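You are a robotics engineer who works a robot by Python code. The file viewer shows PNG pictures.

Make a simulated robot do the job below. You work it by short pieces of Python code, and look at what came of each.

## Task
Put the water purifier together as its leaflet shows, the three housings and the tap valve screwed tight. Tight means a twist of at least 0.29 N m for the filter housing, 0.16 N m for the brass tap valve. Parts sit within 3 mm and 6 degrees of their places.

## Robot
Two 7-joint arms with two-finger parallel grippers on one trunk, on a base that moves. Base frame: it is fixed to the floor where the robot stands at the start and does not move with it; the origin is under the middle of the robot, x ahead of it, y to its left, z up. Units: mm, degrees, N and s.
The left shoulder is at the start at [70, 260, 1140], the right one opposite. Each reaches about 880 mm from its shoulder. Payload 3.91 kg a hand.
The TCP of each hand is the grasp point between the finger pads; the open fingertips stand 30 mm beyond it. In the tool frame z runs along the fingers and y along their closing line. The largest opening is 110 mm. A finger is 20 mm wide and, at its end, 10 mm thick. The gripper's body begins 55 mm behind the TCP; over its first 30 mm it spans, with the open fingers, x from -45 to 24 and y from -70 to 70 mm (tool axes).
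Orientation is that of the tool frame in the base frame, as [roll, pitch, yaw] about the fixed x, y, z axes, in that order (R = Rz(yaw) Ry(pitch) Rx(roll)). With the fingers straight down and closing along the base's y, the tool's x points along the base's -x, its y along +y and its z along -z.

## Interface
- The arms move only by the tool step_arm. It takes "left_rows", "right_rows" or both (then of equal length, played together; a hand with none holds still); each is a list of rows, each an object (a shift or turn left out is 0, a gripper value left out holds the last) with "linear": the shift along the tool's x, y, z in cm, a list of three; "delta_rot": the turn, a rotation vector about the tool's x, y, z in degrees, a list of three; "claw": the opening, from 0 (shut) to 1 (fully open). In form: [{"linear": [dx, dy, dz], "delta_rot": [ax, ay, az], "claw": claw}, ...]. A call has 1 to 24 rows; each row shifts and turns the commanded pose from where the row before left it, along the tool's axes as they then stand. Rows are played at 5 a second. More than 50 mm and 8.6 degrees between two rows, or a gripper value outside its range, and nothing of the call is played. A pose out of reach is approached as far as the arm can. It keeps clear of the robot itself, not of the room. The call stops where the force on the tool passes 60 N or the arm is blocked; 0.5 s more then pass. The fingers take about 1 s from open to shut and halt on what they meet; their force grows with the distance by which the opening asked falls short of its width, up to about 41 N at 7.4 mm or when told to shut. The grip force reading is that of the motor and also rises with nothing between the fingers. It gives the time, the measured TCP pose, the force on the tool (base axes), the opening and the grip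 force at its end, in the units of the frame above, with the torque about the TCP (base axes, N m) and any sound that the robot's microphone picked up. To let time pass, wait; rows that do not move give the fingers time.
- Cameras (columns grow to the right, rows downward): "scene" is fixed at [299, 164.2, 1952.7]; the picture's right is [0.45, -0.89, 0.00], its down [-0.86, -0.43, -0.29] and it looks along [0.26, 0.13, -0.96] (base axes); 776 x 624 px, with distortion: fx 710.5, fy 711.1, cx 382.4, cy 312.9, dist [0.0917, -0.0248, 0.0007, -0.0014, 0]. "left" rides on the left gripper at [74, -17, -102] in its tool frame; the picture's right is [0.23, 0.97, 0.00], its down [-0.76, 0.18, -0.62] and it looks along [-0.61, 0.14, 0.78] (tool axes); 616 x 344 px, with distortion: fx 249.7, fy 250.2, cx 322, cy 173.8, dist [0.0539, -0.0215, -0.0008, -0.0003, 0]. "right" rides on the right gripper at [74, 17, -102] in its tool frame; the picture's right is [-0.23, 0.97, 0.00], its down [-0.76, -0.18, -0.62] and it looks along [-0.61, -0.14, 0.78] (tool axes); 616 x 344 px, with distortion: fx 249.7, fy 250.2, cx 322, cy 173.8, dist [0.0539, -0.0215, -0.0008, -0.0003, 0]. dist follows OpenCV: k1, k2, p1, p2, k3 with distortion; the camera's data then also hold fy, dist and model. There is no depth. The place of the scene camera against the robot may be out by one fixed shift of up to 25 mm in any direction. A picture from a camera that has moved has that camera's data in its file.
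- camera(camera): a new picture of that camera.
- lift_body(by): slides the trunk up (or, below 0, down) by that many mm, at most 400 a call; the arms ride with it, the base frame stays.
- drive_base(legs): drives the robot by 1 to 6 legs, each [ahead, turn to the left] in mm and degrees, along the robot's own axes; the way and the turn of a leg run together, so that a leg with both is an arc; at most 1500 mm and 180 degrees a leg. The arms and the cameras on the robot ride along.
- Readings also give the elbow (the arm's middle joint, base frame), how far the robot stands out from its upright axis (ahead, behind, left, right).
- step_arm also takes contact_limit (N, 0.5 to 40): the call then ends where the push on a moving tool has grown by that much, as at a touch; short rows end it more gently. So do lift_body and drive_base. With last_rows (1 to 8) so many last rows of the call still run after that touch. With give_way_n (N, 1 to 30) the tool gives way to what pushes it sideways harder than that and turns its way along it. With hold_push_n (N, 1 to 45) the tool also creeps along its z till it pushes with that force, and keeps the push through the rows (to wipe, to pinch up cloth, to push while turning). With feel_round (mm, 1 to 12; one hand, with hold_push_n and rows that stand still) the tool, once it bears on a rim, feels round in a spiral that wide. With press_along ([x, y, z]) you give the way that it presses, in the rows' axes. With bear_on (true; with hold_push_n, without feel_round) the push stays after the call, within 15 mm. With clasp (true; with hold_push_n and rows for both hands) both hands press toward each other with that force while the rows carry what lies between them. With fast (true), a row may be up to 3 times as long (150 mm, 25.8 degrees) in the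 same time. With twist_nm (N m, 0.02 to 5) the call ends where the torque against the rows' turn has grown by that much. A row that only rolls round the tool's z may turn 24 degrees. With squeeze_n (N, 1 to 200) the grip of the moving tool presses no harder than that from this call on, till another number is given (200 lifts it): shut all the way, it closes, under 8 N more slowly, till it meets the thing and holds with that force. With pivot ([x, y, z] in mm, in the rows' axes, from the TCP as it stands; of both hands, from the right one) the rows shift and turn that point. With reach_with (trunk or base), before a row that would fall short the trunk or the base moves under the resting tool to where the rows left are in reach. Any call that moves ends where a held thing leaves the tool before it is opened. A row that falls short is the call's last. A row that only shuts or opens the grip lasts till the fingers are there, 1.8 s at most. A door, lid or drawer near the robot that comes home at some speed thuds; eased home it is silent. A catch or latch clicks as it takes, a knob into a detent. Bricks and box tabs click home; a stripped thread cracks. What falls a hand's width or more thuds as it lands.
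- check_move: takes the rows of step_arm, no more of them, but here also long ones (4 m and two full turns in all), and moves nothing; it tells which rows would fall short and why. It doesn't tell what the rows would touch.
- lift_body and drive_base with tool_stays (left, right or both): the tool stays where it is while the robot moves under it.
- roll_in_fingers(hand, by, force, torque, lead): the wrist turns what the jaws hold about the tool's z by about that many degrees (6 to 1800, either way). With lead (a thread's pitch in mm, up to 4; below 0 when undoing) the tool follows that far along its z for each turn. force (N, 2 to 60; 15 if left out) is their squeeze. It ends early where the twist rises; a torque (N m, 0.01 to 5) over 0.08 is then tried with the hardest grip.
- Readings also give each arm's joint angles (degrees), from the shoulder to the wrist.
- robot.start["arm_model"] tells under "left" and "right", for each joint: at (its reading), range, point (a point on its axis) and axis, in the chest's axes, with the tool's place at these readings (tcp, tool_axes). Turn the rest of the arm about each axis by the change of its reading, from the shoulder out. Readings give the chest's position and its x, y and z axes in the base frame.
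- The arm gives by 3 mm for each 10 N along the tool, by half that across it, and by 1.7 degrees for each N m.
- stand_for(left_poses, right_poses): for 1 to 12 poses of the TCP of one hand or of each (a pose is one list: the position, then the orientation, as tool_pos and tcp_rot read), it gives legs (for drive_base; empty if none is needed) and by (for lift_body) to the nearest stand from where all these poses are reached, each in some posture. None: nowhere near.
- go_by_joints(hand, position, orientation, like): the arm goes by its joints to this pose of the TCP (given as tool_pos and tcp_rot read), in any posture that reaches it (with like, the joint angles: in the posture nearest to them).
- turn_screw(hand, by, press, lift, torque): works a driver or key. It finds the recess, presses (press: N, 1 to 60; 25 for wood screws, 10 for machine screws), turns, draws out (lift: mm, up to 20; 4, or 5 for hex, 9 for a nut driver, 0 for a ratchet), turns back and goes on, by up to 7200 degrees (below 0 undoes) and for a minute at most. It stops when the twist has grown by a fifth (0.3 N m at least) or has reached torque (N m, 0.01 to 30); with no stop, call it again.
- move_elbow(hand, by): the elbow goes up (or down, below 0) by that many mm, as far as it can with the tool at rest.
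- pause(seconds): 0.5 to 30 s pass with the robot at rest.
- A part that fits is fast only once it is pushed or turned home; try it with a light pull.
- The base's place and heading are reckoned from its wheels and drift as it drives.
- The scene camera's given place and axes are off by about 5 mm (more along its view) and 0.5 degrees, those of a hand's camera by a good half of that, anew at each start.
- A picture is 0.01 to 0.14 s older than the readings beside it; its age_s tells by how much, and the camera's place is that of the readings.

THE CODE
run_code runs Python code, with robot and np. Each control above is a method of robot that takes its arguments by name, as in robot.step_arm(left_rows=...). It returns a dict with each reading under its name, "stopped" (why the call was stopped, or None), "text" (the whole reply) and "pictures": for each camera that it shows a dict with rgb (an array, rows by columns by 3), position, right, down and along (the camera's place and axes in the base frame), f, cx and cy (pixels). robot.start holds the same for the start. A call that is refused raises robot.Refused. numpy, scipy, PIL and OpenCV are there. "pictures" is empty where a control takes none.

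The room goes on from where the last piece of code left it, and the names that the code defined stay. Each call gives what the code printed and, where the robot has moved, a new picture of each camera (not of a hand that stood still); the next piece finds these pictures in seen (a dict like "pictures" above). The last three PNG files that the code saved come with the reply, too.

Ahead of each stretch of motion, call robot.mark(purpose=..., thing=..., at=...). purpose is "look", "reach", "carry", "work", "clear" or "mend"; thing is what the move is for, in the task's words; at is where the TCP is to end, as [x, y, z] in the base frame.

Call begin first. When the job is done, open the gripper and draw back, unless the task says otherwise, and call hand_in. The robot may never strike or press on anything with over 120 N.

Request:
begin()

```text
The code runs in /workdir/runs/start0.
time_s: 0.0
left_tool_pos: [435.8, 459.1, 1120.0]
left_tcp_rot: [-179.9, 0.0, 180.0]
left_wrist_force: [-0.7, 0.0, 0.4]
left_moment: [0.02, 0.0, 0.0]
left_opening: 109.8
left_gripper_force: 0.1
left_joint angles: [-16.8, 140.2, 17.1, 106.4, -65.9, 42.7, 131.5]
left_elbow: [184.2, 497.7, 1416.2]
right_tool_pos: [315.9, 5.4, 1162.8]
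right_tcp_rot: [-179.9, 0.0, 180.0]
right_wrist_force: [-1.0, -0.1, 0.1]
right_moment: [-0.01, 0.01, 0.0]
right_opening: 110.1
right_gripper_force: 0.1
right_joint angles: [132.9, 1.9, -76.4, 112.2, -83.6, 44.6, -151.6]
right_elbow: [341.9, -244.3, 1401.7]
trunk travel left (down, up): [-650.0, 290.0]
robot x, y, heading: [-1.6, -1.3, 0.1]
stands out: [489.0, 284.0, 577.0, 323.0]
chest position: [0.8, 1.4, 1140.2]
chest axes: [[1.0, 0.0, -0.0001], [0.0, 1.0, -0.0002], [0.0001, 0.0002, 1.0]]
at 0 s; pictures: scene, right, left
```

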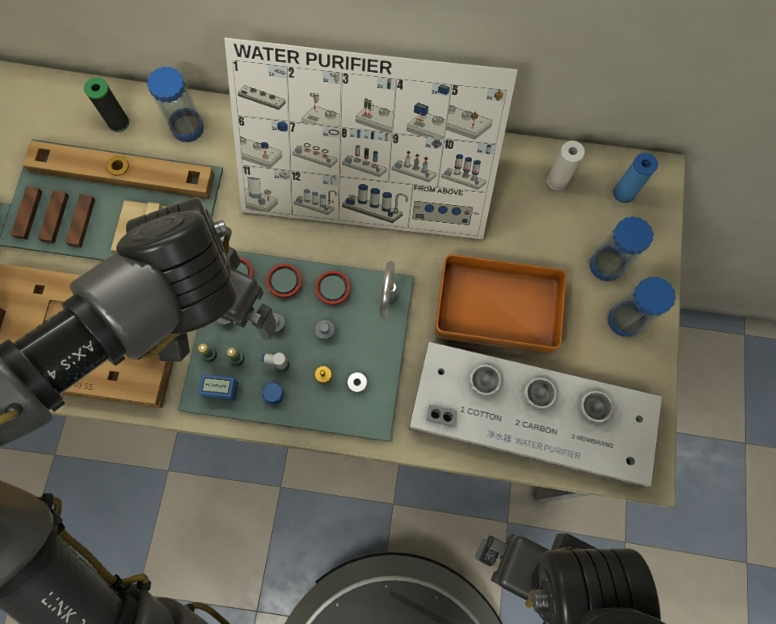

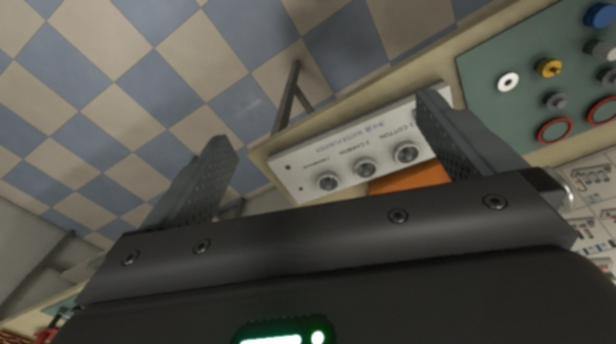

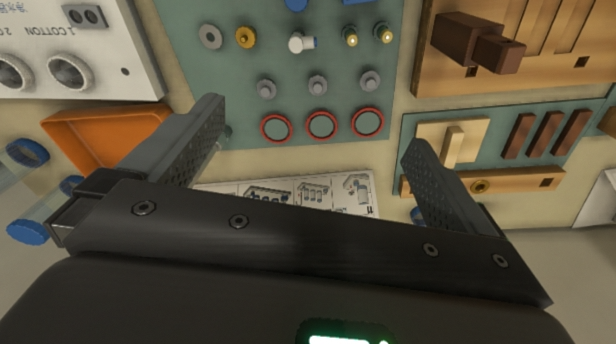

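```python
import cv2, json
from PIL import Image
s=robot.start
print(s.keys())
for k,v in s['pictures'].items():
    print(k,{a:(b if a!='rgb' else b.shape) for a,b in v.items()})
print(s['arm_model'])
im=s['pictures']['scene']['rgb']
def crop(im,x0,y0,x1,y1,sc,name):
    c=cv2.resize(im[y0:y1,x0:x1],None,fx=sc,fy=sc,interpolation=cv2.INTER_CUBIC)
    Image.fromarray(c).save(name)
crop(im,215,30,525,245,5,'a.png')
crop(im,170,240,430,450,5,'b.png')
crop(im,400,130,700,500,3.5,'c.png')
```

```text
dict_keys(['stopped', 'text', 'time_s', 'left_tool_pos', 'left_tcp_rot', 'left_wrist_force', 'left_moment', 'left_opening', 'left_gripper_force', 'left_joint angles', 'left_elbow', 'right_tool_pos', 'right_tcp_rot', 'right_wrist_force', 'right_moment', 'right_opening', 'right_gripper_force', 'right_joint angles', 'right_elbow', 'trunk travel left (down, up)', 'robot x, y, heading', 'stands out', 'chest position', 'chest axes', 'pictures', 'arm_model'])
scene {'position': array([ 299. ,  164.2, 1952.7]), 'right': array([ 0.4479, -0.8941,  0.    ]), 'down': array([-0.8554, -0.4286, -0.2909]), 'along': array([ 0.2601,  0.1303, -0.9568]), 'f': 710.5, 'cx': 382.4, 'cy': 312.9, 'fy': 711.1, 'dist': array([ 0.0917, -0.0248,  0.0007, -0.0014,  0.    ]), 'model': 'radial', 'age_s': 0.119, 'rgb': (624, 776, 3)}
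right {'position': array([ 243.6,   22.4, 1264. ]), 'right': array([2.266e-01, 9.740e-01, 5.000e-04]), 'down': array([ 0.7616, -0.1775,  0.6232]), 'along': array([ 0.607, -0.141, -0.782]), 'f': 249.7, 'cx': 322.0, 'cy': 173.8, 'fy': 250.2, 'dist': array([ 0.0539, -0.0215, -0.0008, -0.0003,  0.    ]), 'model': 'radial', 'age_s': 0.095, 'rgb': (344, 616, 3)}
left {'position': array([ 362. ,  440.9, 1222.8]), 'right': array([-2.269e-01,  9.739e-01, -3.000e-04]), 'down': array([0.762 , 0.1777, 0.6227]), 'along': array([ 0.6066,  0.1411, -0.7824]), 'f': 249.7, 'cx': 322.0, 'cy': 173.8, 'fy': 250.2, 'dist': array([ 0.0539, -0.0215, -0.0008, -0.0003,  0.    ]), 'model': 'radial', 'age_s': 0.101, 'rgb': (344, 616, 3)}
{'left': {'at': [-16.77, 140.2, 17.11, 106.41, -65.95, 42.75, 131.49], 'range': [[-66.0, 170.0], [-23.0, 147.0], [-147.0, 147.0], [2.0, 144.0], [-84.0, 84.0], [-115.0, 115.0], [-172.0, 172.0]], 'point': [[69.8, 187.6, 0.1], [69.8, 259.9, 0.1], [95.0, 332.6, 83.7], [183.7, 495.1, 275.6], [400.1, 419.9, 227.2], [435.0, 459.3, 170.3], [435.0, 459.3, 115.3]], 'axis': [[0.0, -1.0, -0.0002], [0.9575, 0.0001, -0.2884], [-0.2215, -0.64, -0.7357], [0.1054, 0.7344, -0.6705], [-0.4864, -0.5501, -0.6789], [-0.7491, 0.6624, 0.0], [-0.0001, -0.0001, 1.0]], 'slides': [False, False, False, False, False, False, False], 'tcp': [435.0, 459.3, -19.7], 'tool_axes': [[-1.0, -0.0002, -0.0001], [-0.0002, 1.0, 0.0001], [0.0001, 0.0001, -1.0]]}, 'right': {'at': [132.9, 1.86, -76.45, 112.23, -83.65, 44.64, -151.62], 'range': [[-66.0, 170.0], [-23.0, 147.0], [-147.0, 147.0], [2.0, 144.0], [-84.0, 84.0], [-115.0, 115.0], [-172.0, 172.0]], 'point': [[69.8, -188.0, 0.0], [69.8, -260.4, 0.0], [152.9, -264.1, 77.3], [342.6, -242.6, 263.5], [268.5, -20.5, 267.1], [316.5, 5.3, 212.0], [316.5, 5.4, 157.0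]], 'axis': [[0.0, -1.0, -0.0002], [0.6809, 0.0001, -0.7324], [0.732, -0.0327, 0.6805], [-0.6675, -0.2343, 0.7068], [0.6261, 0.3373, 0.7031], [-0.4745, 0.8803, 0.0002], [0.0003, 0.0004, -1.0]], 'slides': [False, False, False, False, False, False, False], 'tcp': [316.5, 5.4, 22.0], 'tool_axes': [[-1.0, 0.0009, -0.0003], [0.0009, 1.0, 0.0004], [0.0003, 0.0004, -1.0]]}}
at 0 s; pictures: a.png, b.png, c.png
```

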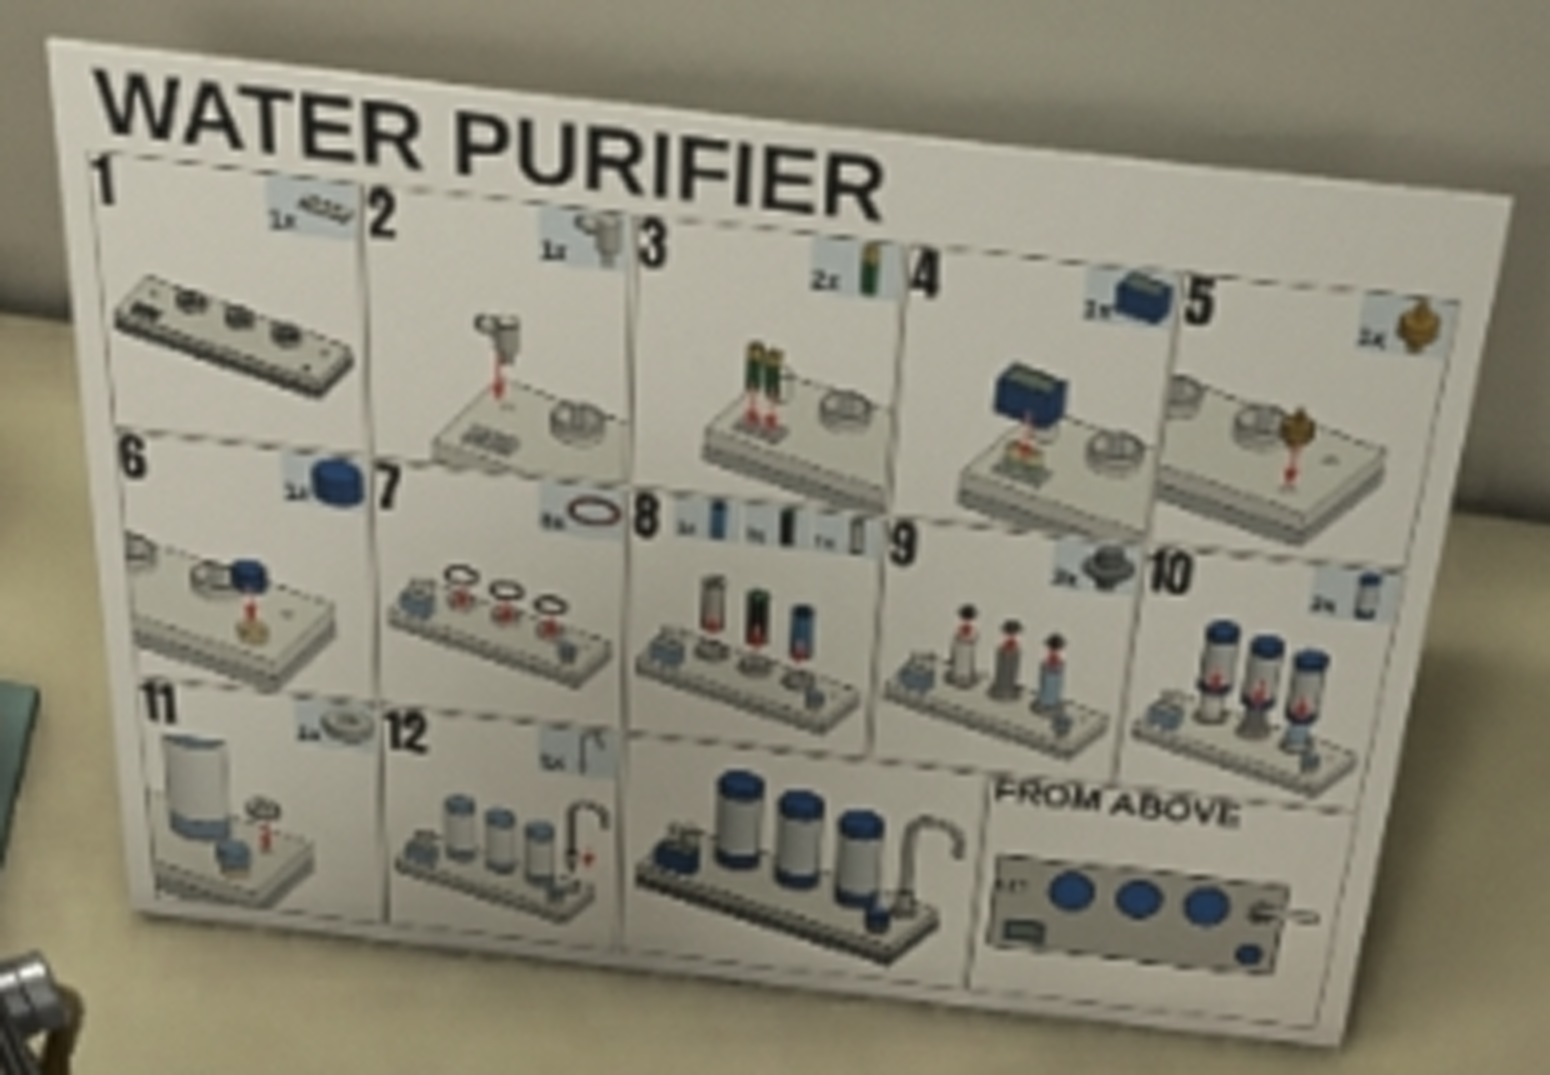

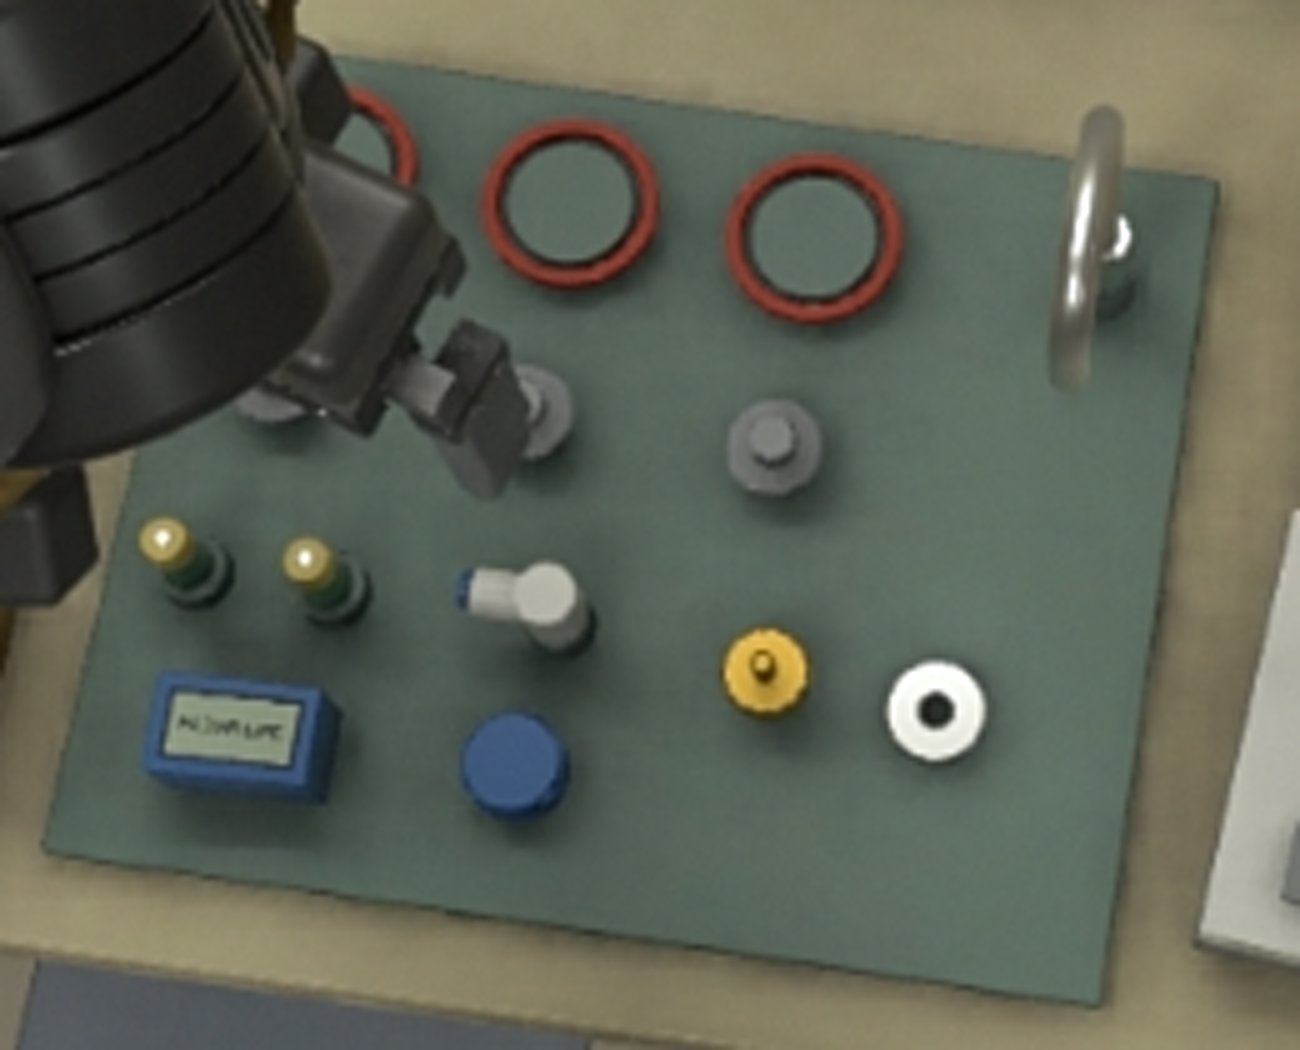

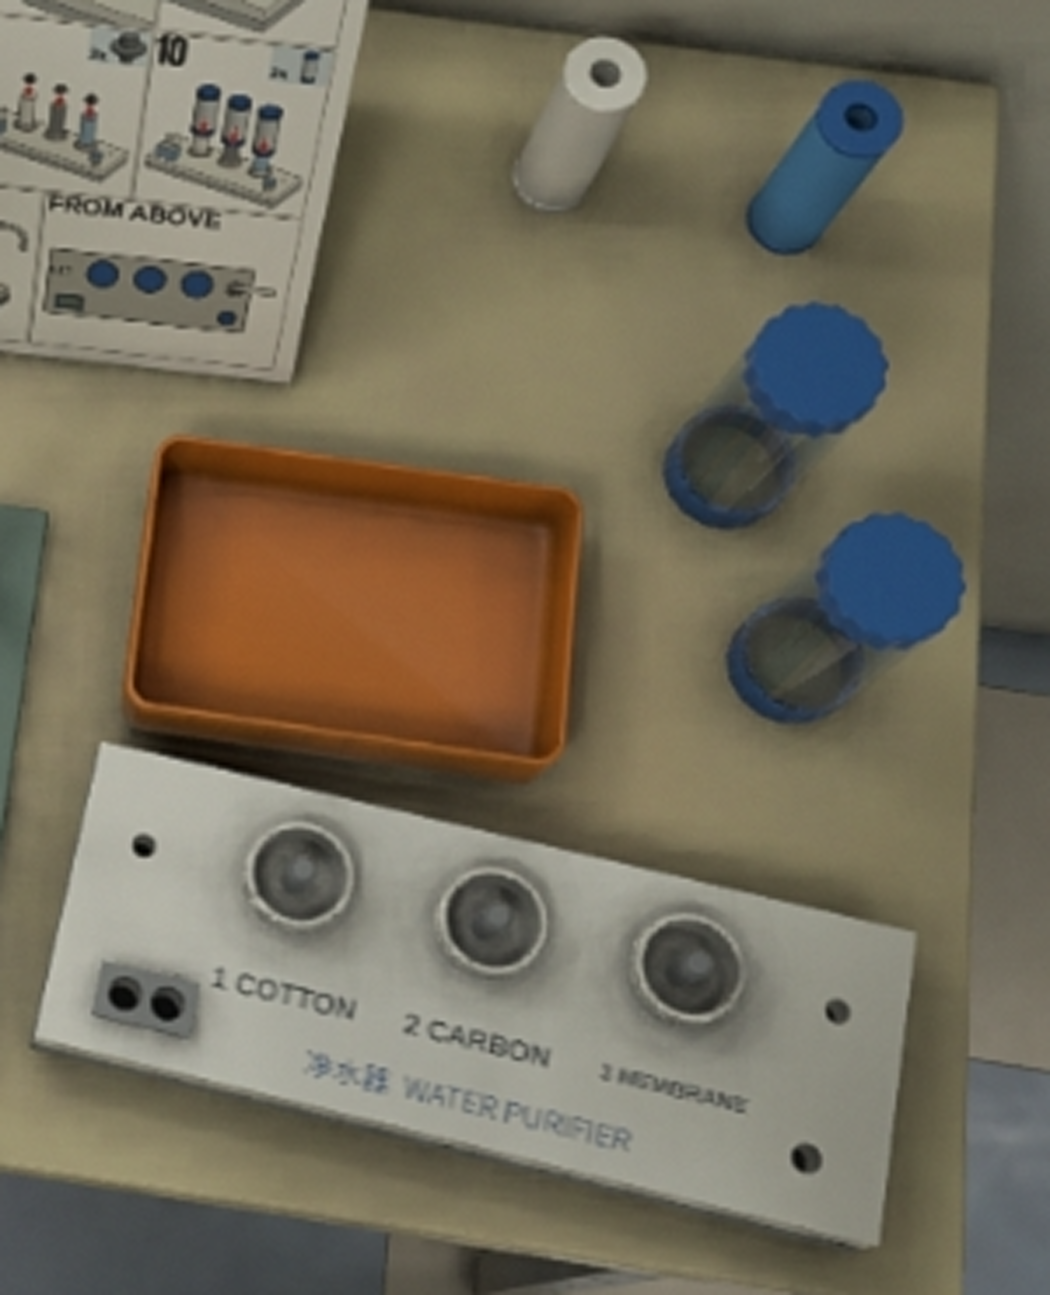

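```python
from scipy.spatial.transform import Rotation as Rot
def cam(name,n=1):
    ps=[robot.camera(camera=name)['pictures'][name] for i in range(n)]
    p=dict(ps[-1]); p['rgb']=np.mean([q['rgb'].astype(np.float32) for q in ps],0).round().astype(np.uint8)
    return p
def Kd(p): return np.array([[p['f'],0,p['cx']],[0,p['fy'],p['cy']],[0,0,1.]]),np.array(p['dist'],float)
def Rc(p):
    M=np.array([p['right'],p['down'],p['along']],float).T
    u,_,vt=np.linalg.svd(M); return u@vt
def ray(p,uv):
    K,d=Kd(p); n=cv2.undistortPoints(np.array(uv,float).reshape(-1,1,2),K,d).reshape(-1,2)
    v=np.c_[n,np.ones(len(n))]@Rc(p).T
    v/=np.linalg.norm(v,axis=1)[:,None]
    return v[0] if np.ndim(uv)==1 else v
def bp(p,uv,z):
    v=ray(p,uv); o=np.array(p['position'],float)
    if v.ndim==1: return o+v*(z-o[2])/v[2]
    return o+v*((z-o[2])/v[:,2])[:,None]
def proj(p,X):
    K,d=Kd(p); Y=(np.array(X,float).reshape(-1,3)-p['position'])@Rc(p)
    uv=cv2.projectPoints(Y,np.zeros(3),np.zeros(3),K,d)[0].reshape(-1,2)
    return uv[0] if np.ndim(X)==1 else uv
def tri(obs):
    A=np.zeros((3,3));b=np.zeros(3)
    for p,uv in obs:
        v=ray(p,uv);M=np.eye(3)-np.outer(v,v);A+=M;b+=M@p['position']
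    X=np.linalg.solve(A,b)
    return X,[np.round(proj(p,X)-uv,1) for p,uv in obs]
def show(p,x0,y0,x1,y1,sc,name,pts=None,grid=0,gamma=1.0):
    im=p['rgb'] if isinstance(p,dict) else p
    c=cv2.resize(im[y0:y1,x0:x1],None,fx=sc,fy=sc,interpolation=cv2.INTER_CUBIC)
    if gamma!=1: c=(255*(c/255.)**gamma).astype(np.uint8)
    c=np.ascontiguousarray(c)
    T=lambda u,v:(int(round((u-x0+.5)*sc-.5)),int(round((v-y0+.5)*sc-.5)))
    if grid:
        for u in range((x0//grid+1)*grid,x1,grid):
            a=T(u,y0)[0]; cv2.line(c,(a,0),(a,10),(255,255,0),1); cv2.putText(c,str(u),(a-12,22),0,.4,(255,255,0),1)
        for v in range((y0//grid+1)*grid,y1,grid):
            a=T(x0,v)[1]; cv2.line(c,(0,a),(10,a),(255,255,0),1); cv2.putText(c,str(v),(12,a+4),0,.4,(255,255,0),1)
    if pts is not None:
        for u,v in np.array(pts).reshape(-1,2): cv2.circle(c,T(u,v),1,(255,0,255),-1)
    Image.fromarray(c).save(name)
S0=cam('scene',12);L0=cam('left',8);R0=cam('right',8)
show(S0,225,55,375,225,8,'a.png')
show(S0,365,70,515,240,8,'b.png')
show(L0,0,0,616,230,2.6,'c.png',grid=20)
```

```text
at 0 s; pictures: a.png, b.png, c.png
```

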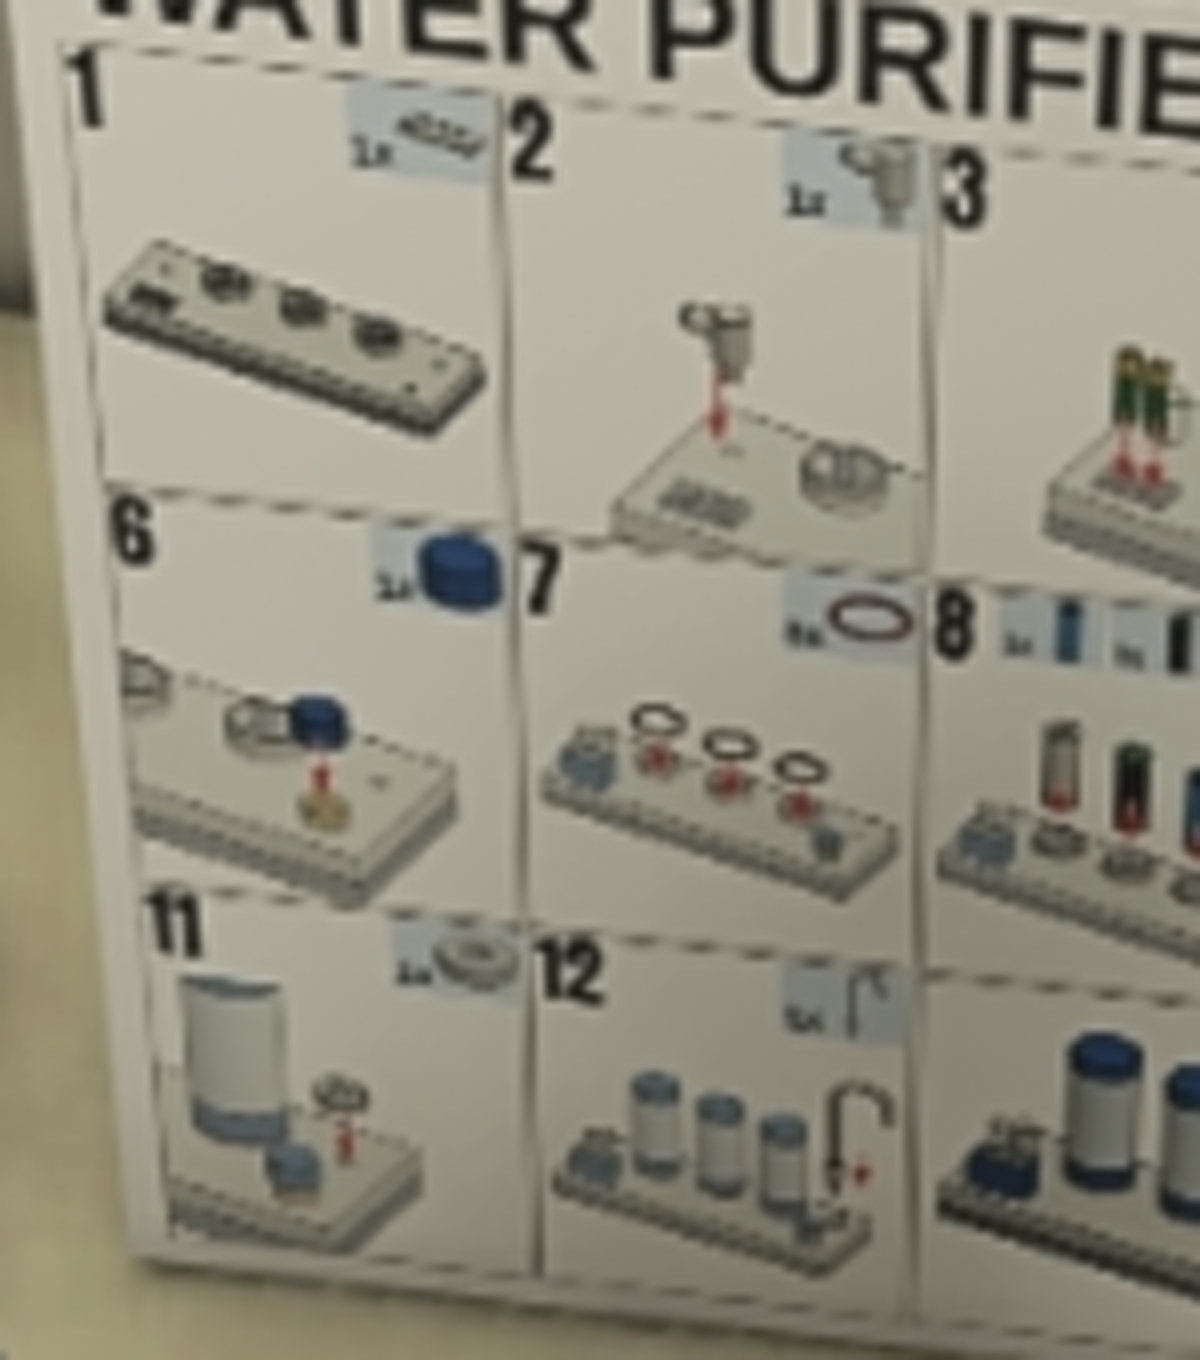

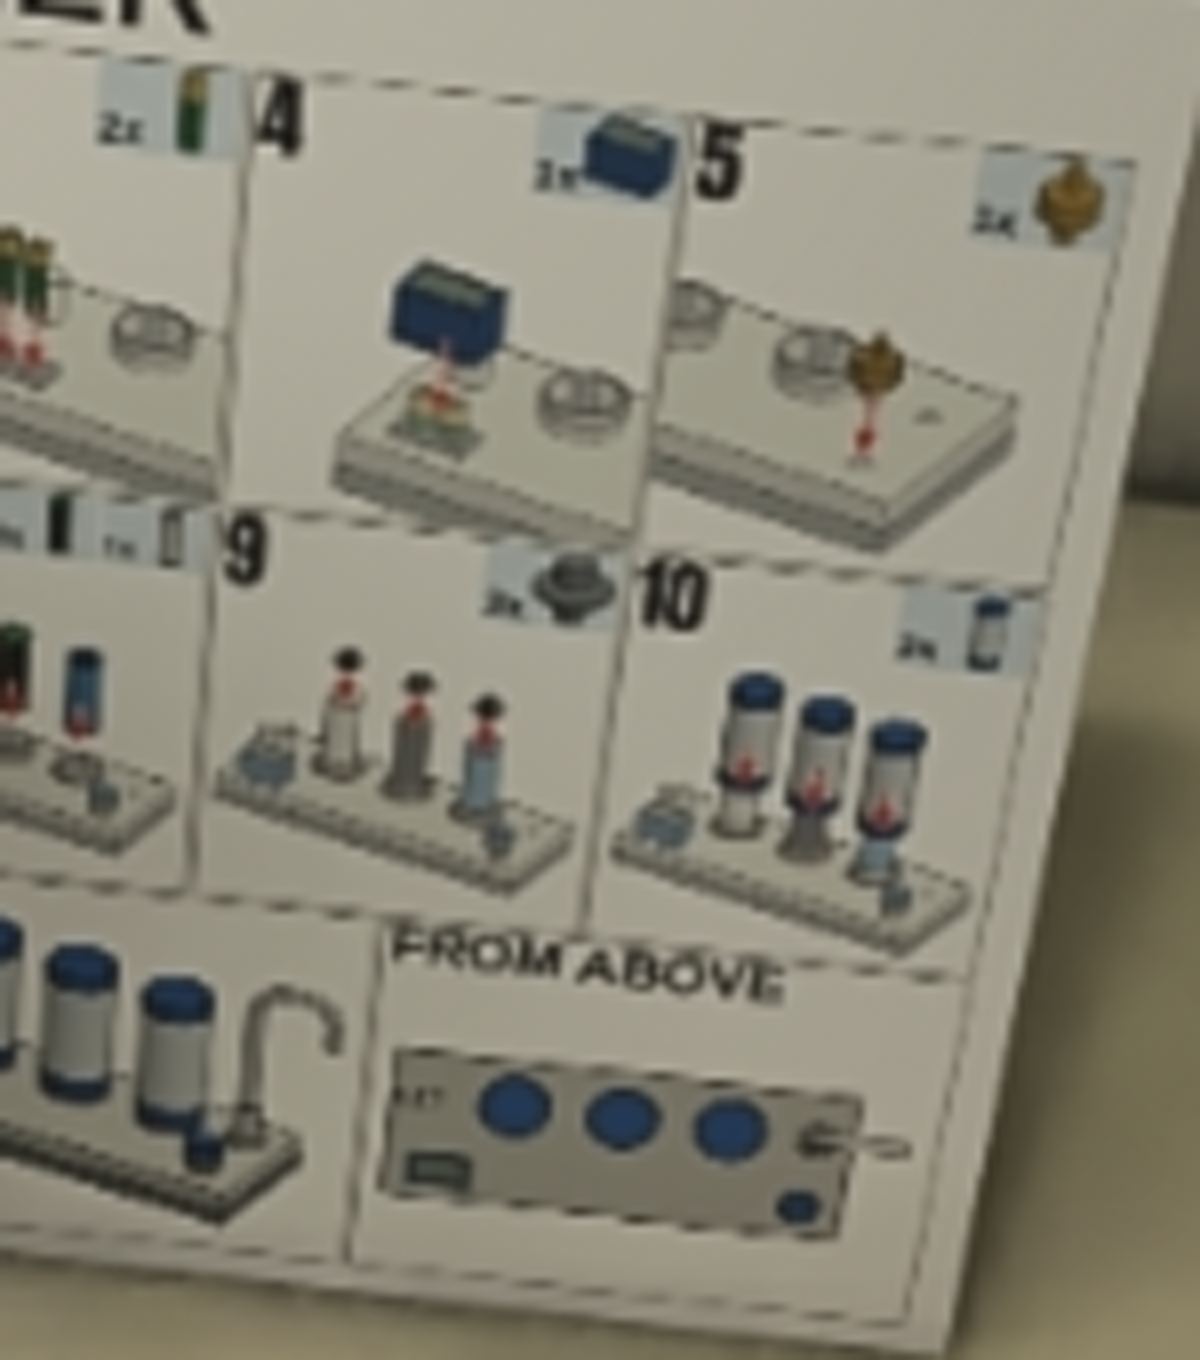

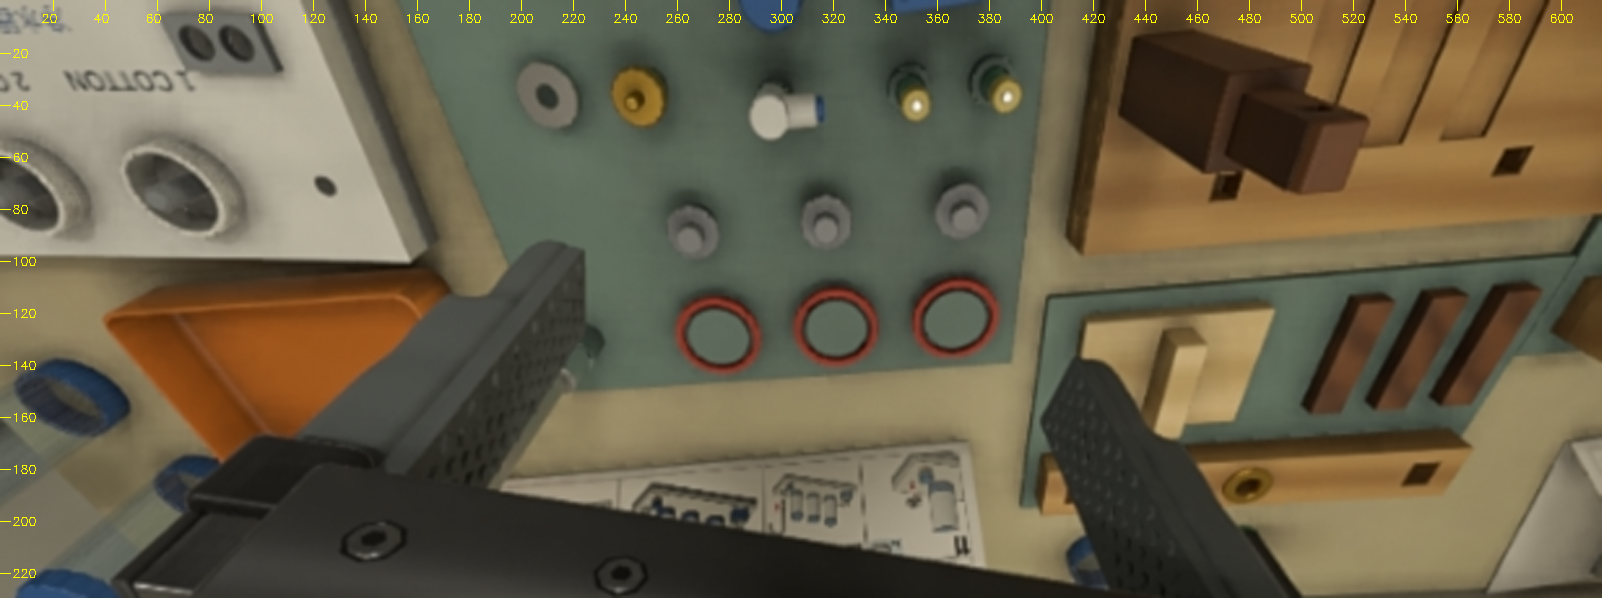

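```python
show(R0,250,0,616,220,4.4,'a.png',grid=20)
show(S0,170,240,430,450,6,'b.png',grid=10)
show(S0,400,330,680,500,5.5,'c.png',grid=10)
```

```text
at 0 s; pictures: a.png, b.png, c.png
```

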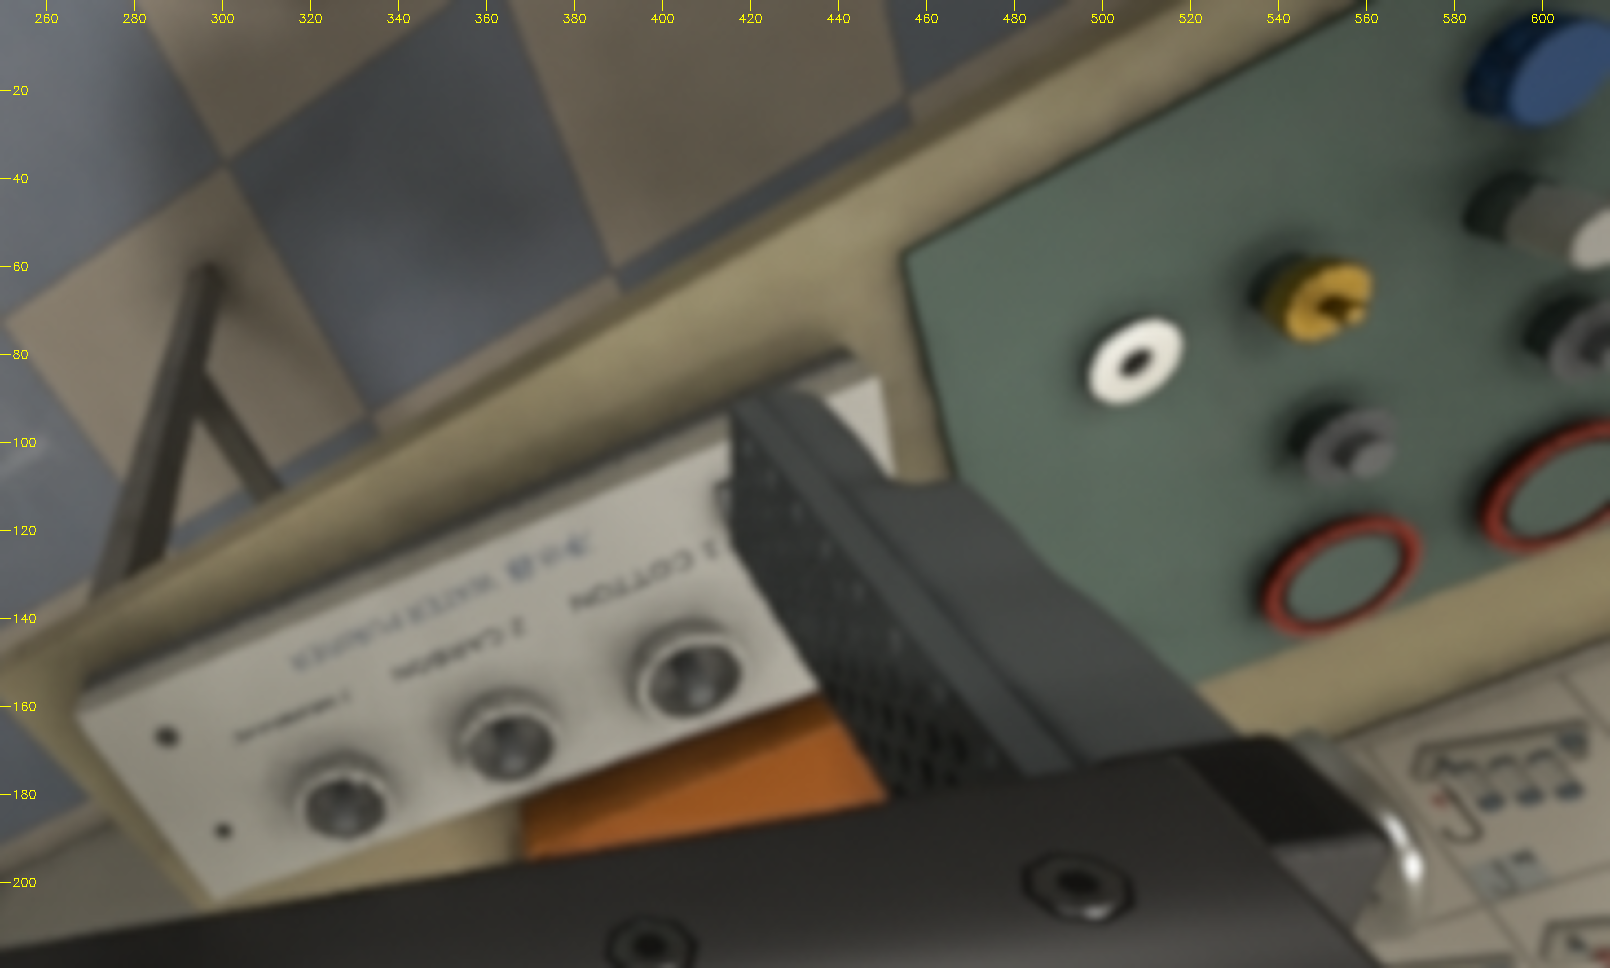

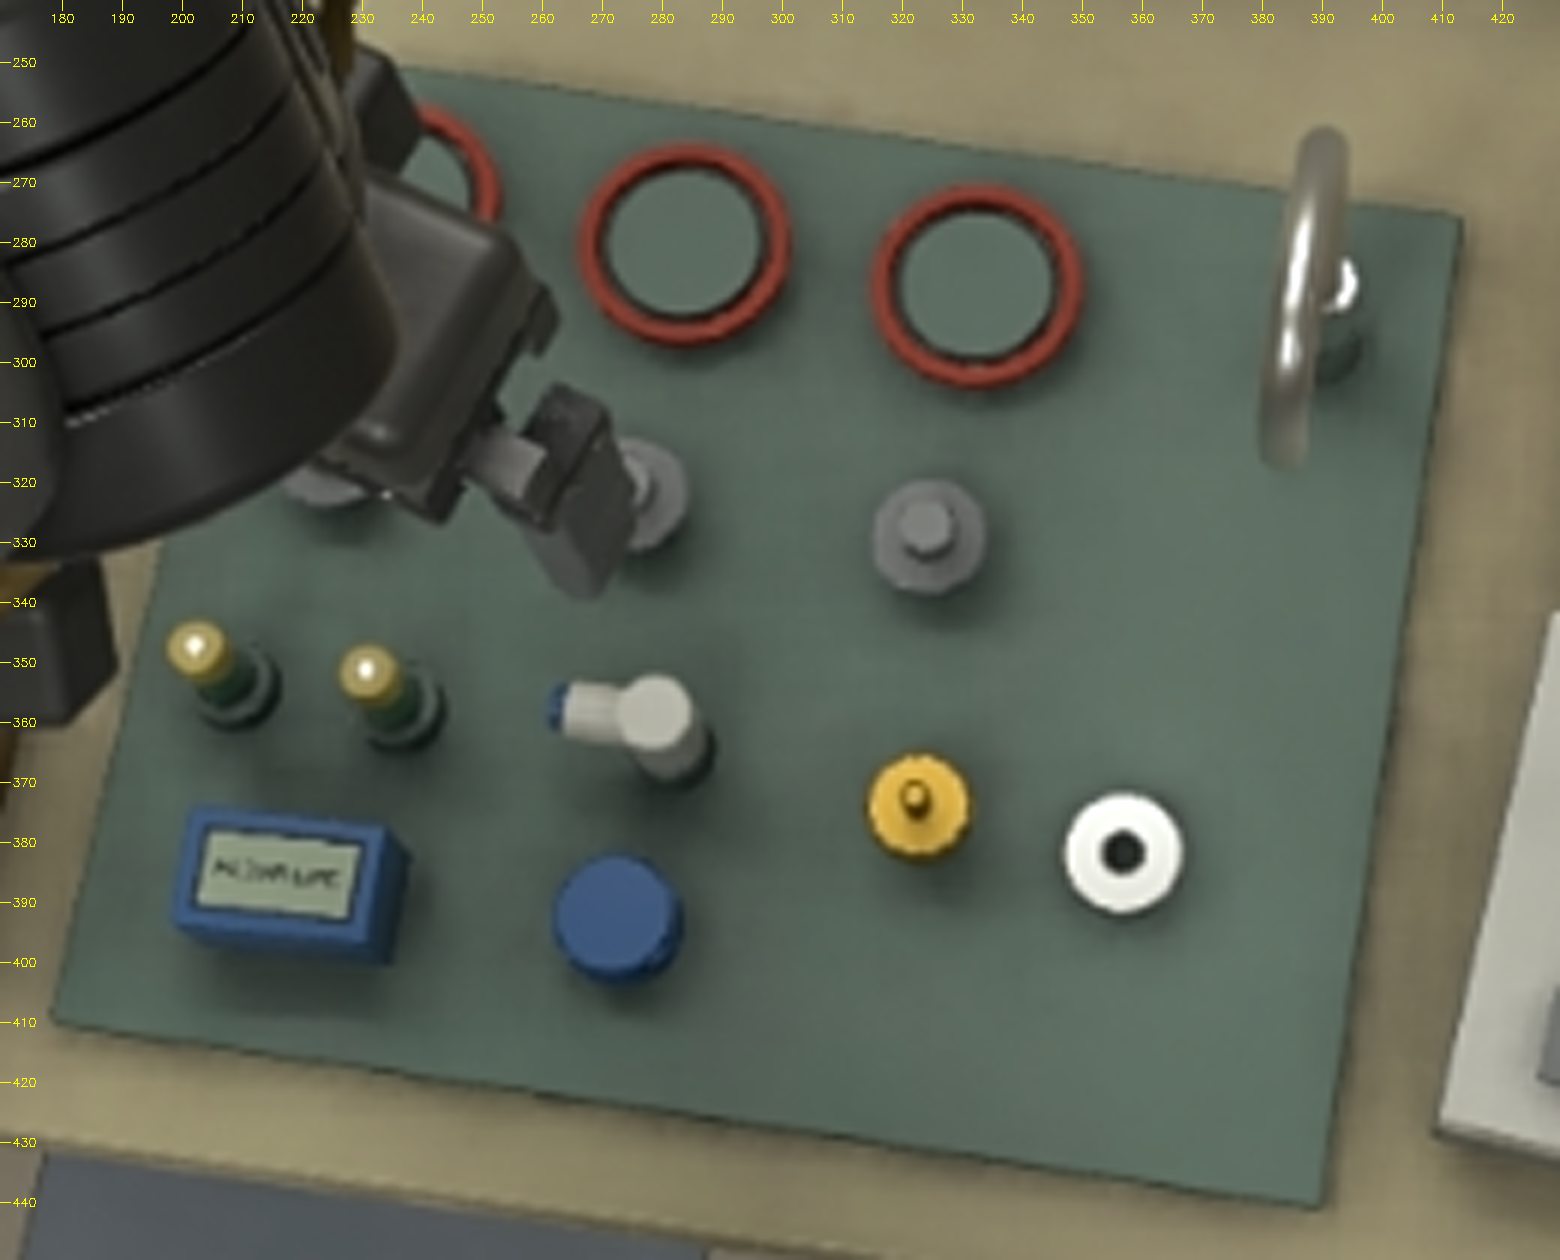

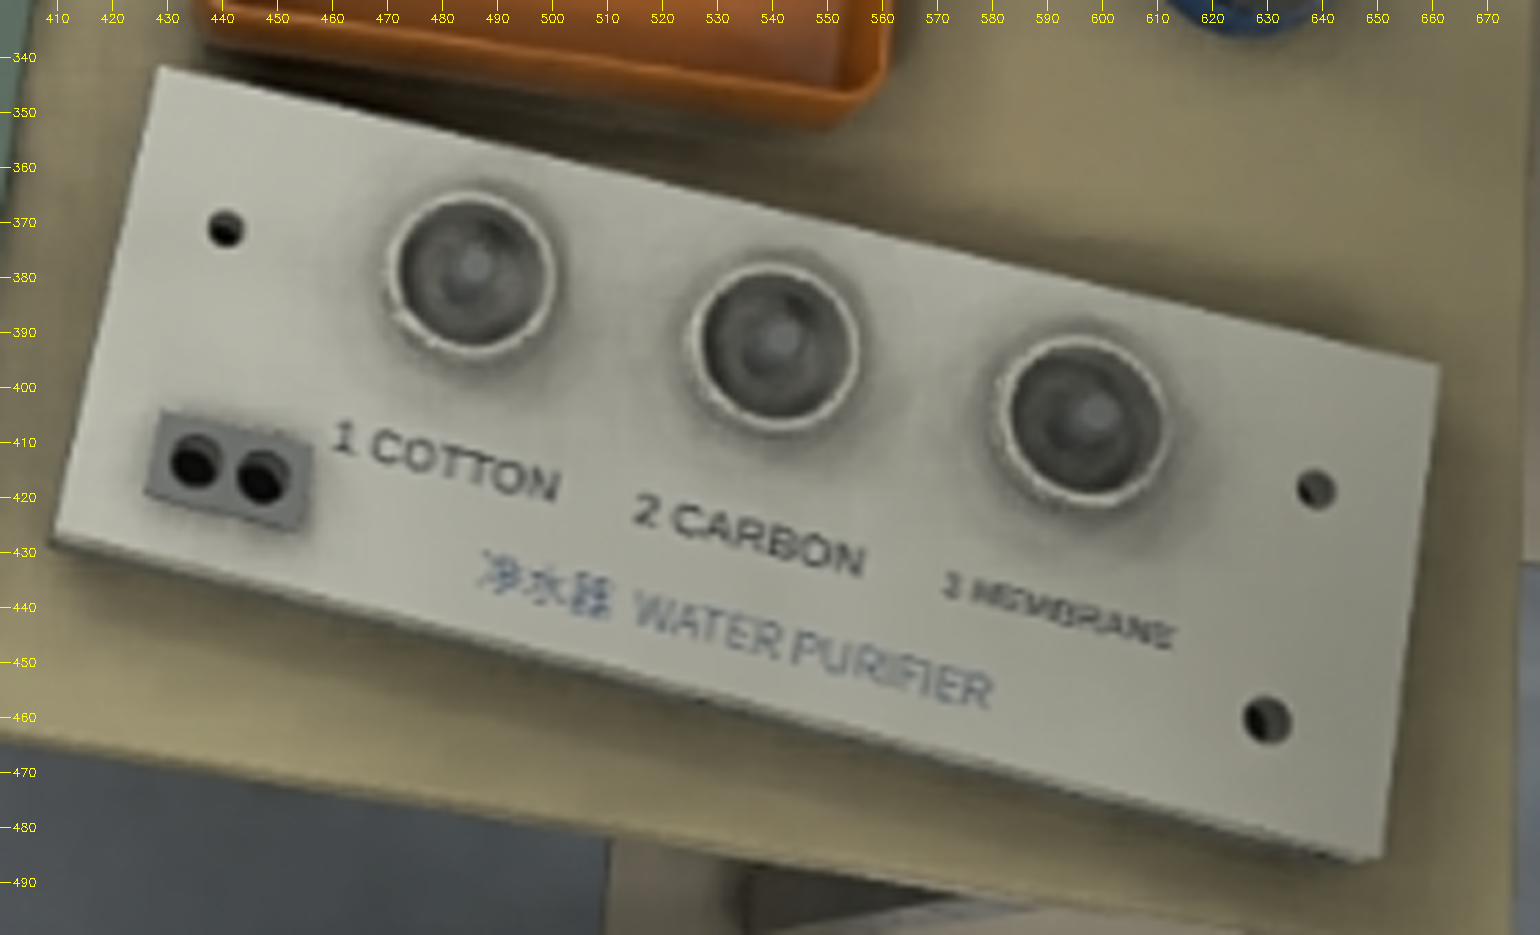

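```python
np.set_printoptions(precision=1,suppress=True,linewidth=160)
sb=lambda x,y:np.array([170+x/6-.42,240+y/6-.42])
sc_=lambda x,y:np.array([400+x/5.5-.41,330+y/5.5-.41])
lc=lambda x,y:np.array([x/2.6-.31,y/2.6-.31])
ra=lambda x,y:np.array([250+x/4.4-.39,y/4.4-.39])
OB={
'washer':[(S0,sb(1123.5,853)),(L0,lc(547,95)),(R0,ra(1135,361))],
'valvetop':[(S0,sb(915,795)),(L0,lc(633,102)),(R0,ra(1352,313))],
'cap3':[(S0,sb(926,527)),(L0,lc(689,239)),(R0,ra(1370,458))],
'ring3':[(S0,sb(977,286)),(L0,lc(718,335)),(R0,ra(1341,574))],
'ring2':[(S0,sb(684,245)),(L0,lc(836,326))],
'elbow':[(S0,sb(654,712)),(L0,lc(769,117))],
'bat1':[(S0,sb(196,647)),(L0,lc(1007,96))],
'bat2':[(S0,sb(367,671)),(L0,lc(916,105))],
'knob':[(S0,sb(614,913)),(R0,ra(1565,72))],
'hole_e':[(S0,sc_(226,228)),(L0,lc(325,186))],
'col1':[(S0,sc_(471,272)),(L0,lc(175,189)),(R0,ra(690,678))],
'col2':[(S0,sc_(775,346)),(R0,ra(509,744))],
'col3':[(S0,sc_(1085,421)),(R0,ra(345,805))],
'hole_f':[(S0,sc_(1316,489)),(R0,ra(223,831))],
'hole_v':[(S0,sc_(1267,720)),(R0,ra(166,737))],
'bh1':[(S0,sc_(197,460)),(L0,lc(238,42))],
'bh2':[(S0,sc_(264,476)),(L0,lc(197,42))],
'c_rl':[(S0,sc_(159,66)),(L0,lc(412,261))],
'c_fl':[(S0,sc_(54,532)),(R0,ra(878,377))],
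'c_fr':[(S0,sc_(1381,856)),(R0,ra(77,714))],
'c_rr':[(S0,sc_(1440,367)),(R0,ra(217,900))],
'mat_fr':[(S0,sb(1323,1207)),(R0,ra(905,257))],
}
for k,o in OB.items():
    X,r=tri(o); print(k,X,r, tri(o[1:])[0] if len(o)>2 else '')
```

```text
washer [475.  303.6 812.1] [array([-2.6,  6.1]), array([2.3, 3.6]), array([-1.8,  4.3])] [468.  302.6 815.7]
valvetop [459.7 356.3 841.9] [array([-2.6,  6. ]), array([2. , 3.8]), array([-2.3,  4.5])] [453.1 354.9 845.2]
cap3 [528.7 389.9 831.4] [array([-2. ,  5.7]), array([2.3, 2.9]), array([-2.5,  3.9])] [520.6 387.2 836.8]
ring3 [601.7 413.9 809.7] [array([-1.8,  5.9]), array([2.7, 2.4]), array([-2.8,  3.8])] [590.1 409.7 818.3]
ring2 [587.  496.  789.5] [array([1.8, 3.4]), array([2.2, 2.8])] 
elbow [450.7 425.3 852.4] [array([-0.9,  4.3]), array([0.4, 5.9])] 
bat1 [410.  531.8 882.7] [array([-1.3,  3.8]), array([-1. ,  5.8])] 
bat2 [426.1 495.4 862.4] [array([-1. ,  3.9]), array([-0.3,  5.6])] 
knob [402.4 421.6 814.7] [array([-3.7,  3.3]), array([-3.8,  5.8])] 
hole_e [550.2 186.8 834.2] [array([-0.6,  4.9]), array([2.4, 5.7])] 
col1 [562.6 120.2 848. ] [array([-2.8,  6.9]), array([5. , 4.9]), array([-1.2,  3.3])] [552.5 121.4 853.4]
col2 [600.9  35.9 816.3] [array([-2.8, -0.4]), array([-1.7,  1. ])] 
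col3 [622.8 -53.8 813.8] [array([-1.9, -0.7]), array([-1.2,  0.4])] 
hole_f [ 639.6 -126.1  796.9] [array([-0.4, -0.2]), array([-0.2,  0.1])] 
hole_v [ 572.3 -138.4  791.3] [array([-0.2, -0.1]), array([-0.1,  0. ])] 
bh1 [483.6 166.6 841.4] [array([-1.4,  5.1]), array([2.4, 7.4])] 
bh2 [487.9 147.7 842.2] [array([-1.4,  5.1]), array([2.5, 7.4])] 
c_rl [587.  224.7 830.6] [array([-0.1,  4.6]), array([2.2, 4.8])] 
c_fl [453.  200.6 818. ] [array([-4.1,  1.9]), array([-2.8,  3.8])] 
c_fr [ 553.2 -183.   781.9] [array([0., 0.]), array([ 0., -0.])] 
c_rr [ 688.5 -144.1  800.7] [array([-0.6, -0.3]), array([-0.4,  0.1])] 
mat_fr [421.1 219.2 787.3] [array([-4.3,  2.6]), array([-2.9,  4.8])]
at 0 s; pictures: none, as the robot has not moved
```

```python
from scipy.optimize import least_squares
S0['name']='scene';L0['name']='left';R0['name']='right'
CAL={k:np.zeros(6) for k in ['scene','left','right']}
def cor(p,cal=None):
    c=(cal or CAL)[p['name']]
    R=Rc(p); q=dict(p)
    q['position']=np.array(p['position'],float)+R@c[:3]
    R2=R@Rot.from_rotvec(np.radians(c[3:])).as_matrix()
    q['right'],q['down'],q['along']=R2.T
    return q
def bundle(OB,extra=None,verbose=True):
    names=list(OB)
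    X0=np.array([tri([(cor(p),uv) for p,uv in OB[k]])[0] if len(OB[k])>1 else bp(cor(OB[k][0][0]),OB[k][0][1],830) for k in names])
    views={}
    for i,k in enumerate(names):
        for p,uv in OB[k]: views.setdefault(id(p),[p,[],[]]); views[id(p)][1].append(i); views[id(p)][2].append(uv)
    def un(x): return {'scene':x[:6],'left':x[6:12],'right':x[12:18]},x[18:].reshape(-1,3)
    def f(x):
        cal,X=un(x); r=[]
        for p,ii,uv in views.values():
            r.append(((proj(cor(p,cal),X[ii])-np.array(uv))/(0.3 if p['name']=='scene' else 0.5)).ravel())
        r.append(cal['scene']/[14,14,14,.4,.4,.4])
        for h in['left','right']: r.append(cal[h]/[2,2,3,.3,.3,.3])
        if extra: r.append(np.array(extra(dict(zip(names,X))),float).ravel())
        return np.concatenate(r)
    res=least_squares(f,np.r_[CAL['scene'],CAL['left'],CAL['right'],X0.ravel()],loss='soft_l1',f_scale=2)
    cal,X=un(res.x)
    if verbose:
        for k in cal: print(k,np.round(cal[k],2).tolist())
        for k,x in zip(names,X): print(k,x,[np.round(proj(cor(p,cal),x)-uv,1).tolist() for p,uv in OB[k]])
    return cal,dict(zip(names,X))
def ex(P):
    top=['hole_e','hole_f','hole_v','c_rl','c_fl','c_fr','c_rr']
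    r=[(P[k][2]-P['hole_e'][2])/.3 for k in top[1:]]
    r+=[(P[a][2]-P[b][2])/.3 for a,b in [('col1','col2'),('col1','col3'),('bat1','bat2'),('ring2','ring3'),('bh1','bh2')]]
    return r
CAL,P=bundle(OB,ex)
```

```text
scene [-7.26, 9.44, 9.37, -0.28, 0.07, 0.37]
left [0.56, -0.13, -0.62, 0.0, 0.29, -0.07]
right [-0.41, 0.59, 0.79, -0.17, -0.06, 0.12]
washer [470.3 303.3 813.1] [[0.0, 0.0], [0.1, -0.0], [0.0, 0.1]]
valvetop [455.2 355.7 842.8] [[-0.0, 0.0], [-0.1, 0.1], [-0.0, -0.1]]
cap3 [523.  388.6 834. ] [[0.1, -0.1], [0.0, -0.2], [0.1, -0.2]]
ring3 [594.8 412.  814. ] [[-0.0, 0.1], [0.3, 0.0], [-0.1, 0.4]]
ring2 [569.5 490.8 814. ] [[0.0, 0.1], [0.1, 0.3]]
elbow [443.4 425.5 851.4] [[-0.0, 0.1], [0.0, 0.1]]
bat1 [406.2 539.8 854.5] [[-0.0, -0.0], [-0.1, -0.1]]
bat2 [420.1 496.9 854.5] [[0.0, -0.0], [0.0, -0.1]]
knob [395.3 415.5 823.3] [[-0.0, 0.0], [-0.0, 0.0]]
hole_e [540.9 189.3 835.7] [[0.0, -0.1], [0.0, -0.4]]
col1 [556.  121.4 850.8] [[0.1, 0.4], [0.2, 0.5], [0.3, 0.1]]
col2 [574.9  37.2 850.8] [[-0.0, 0.0], [0.0, 0.2]]
col3 [593.6 -47.1 850.8] [[-0.1, -0.0], [-0.3, 0.1]]
hole_f [ 608.6 -114.   835.7] [[0.1, 0.0], [0.3, -0.3]]
hole_v [ 543.  -123.7  835.7] [[0.1, -0.0], [0.3, -0.3]]
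bh1 [475.5 168.8 841.8] [[-0.1, 0.0], [-0.2, 0.1]]
bh2 [479.8 149.8 841.8] [[0.1, 0.0], [0.1, -0.1]]
c_rl [575.9 227.4 835.6] [[-0.2, -0.3], [-0.6, -0.4]]
c_fl [440.7 196.2 835.7] [[0.1, -0.2], [-0.2, -0.6]]
c_fr [ 522.5 -162.9  835.6] [[-0.1, 0.1], [-0.2, 0.8]]
c_rr [ 656.4 -132.7  835.7] [[0.0, -0.1], [-0.2, -0.3]]
mat_fr [410.6 214.7 805.5] [[-0.1, 0.0], [-0.1, 0.2]]
at 0 s; pictures: none, as the robot has not moved
```

```python
show(S0,530,130,700,350,6,'a.png',grid=10)
show(S0,70,55,240,160,8,'b.png',grid=10)
show(L0,0,0,250,260,5,'c.png',grid=20)
```

```text
at 0 s; pictures: a.png, b.png, c.png
```

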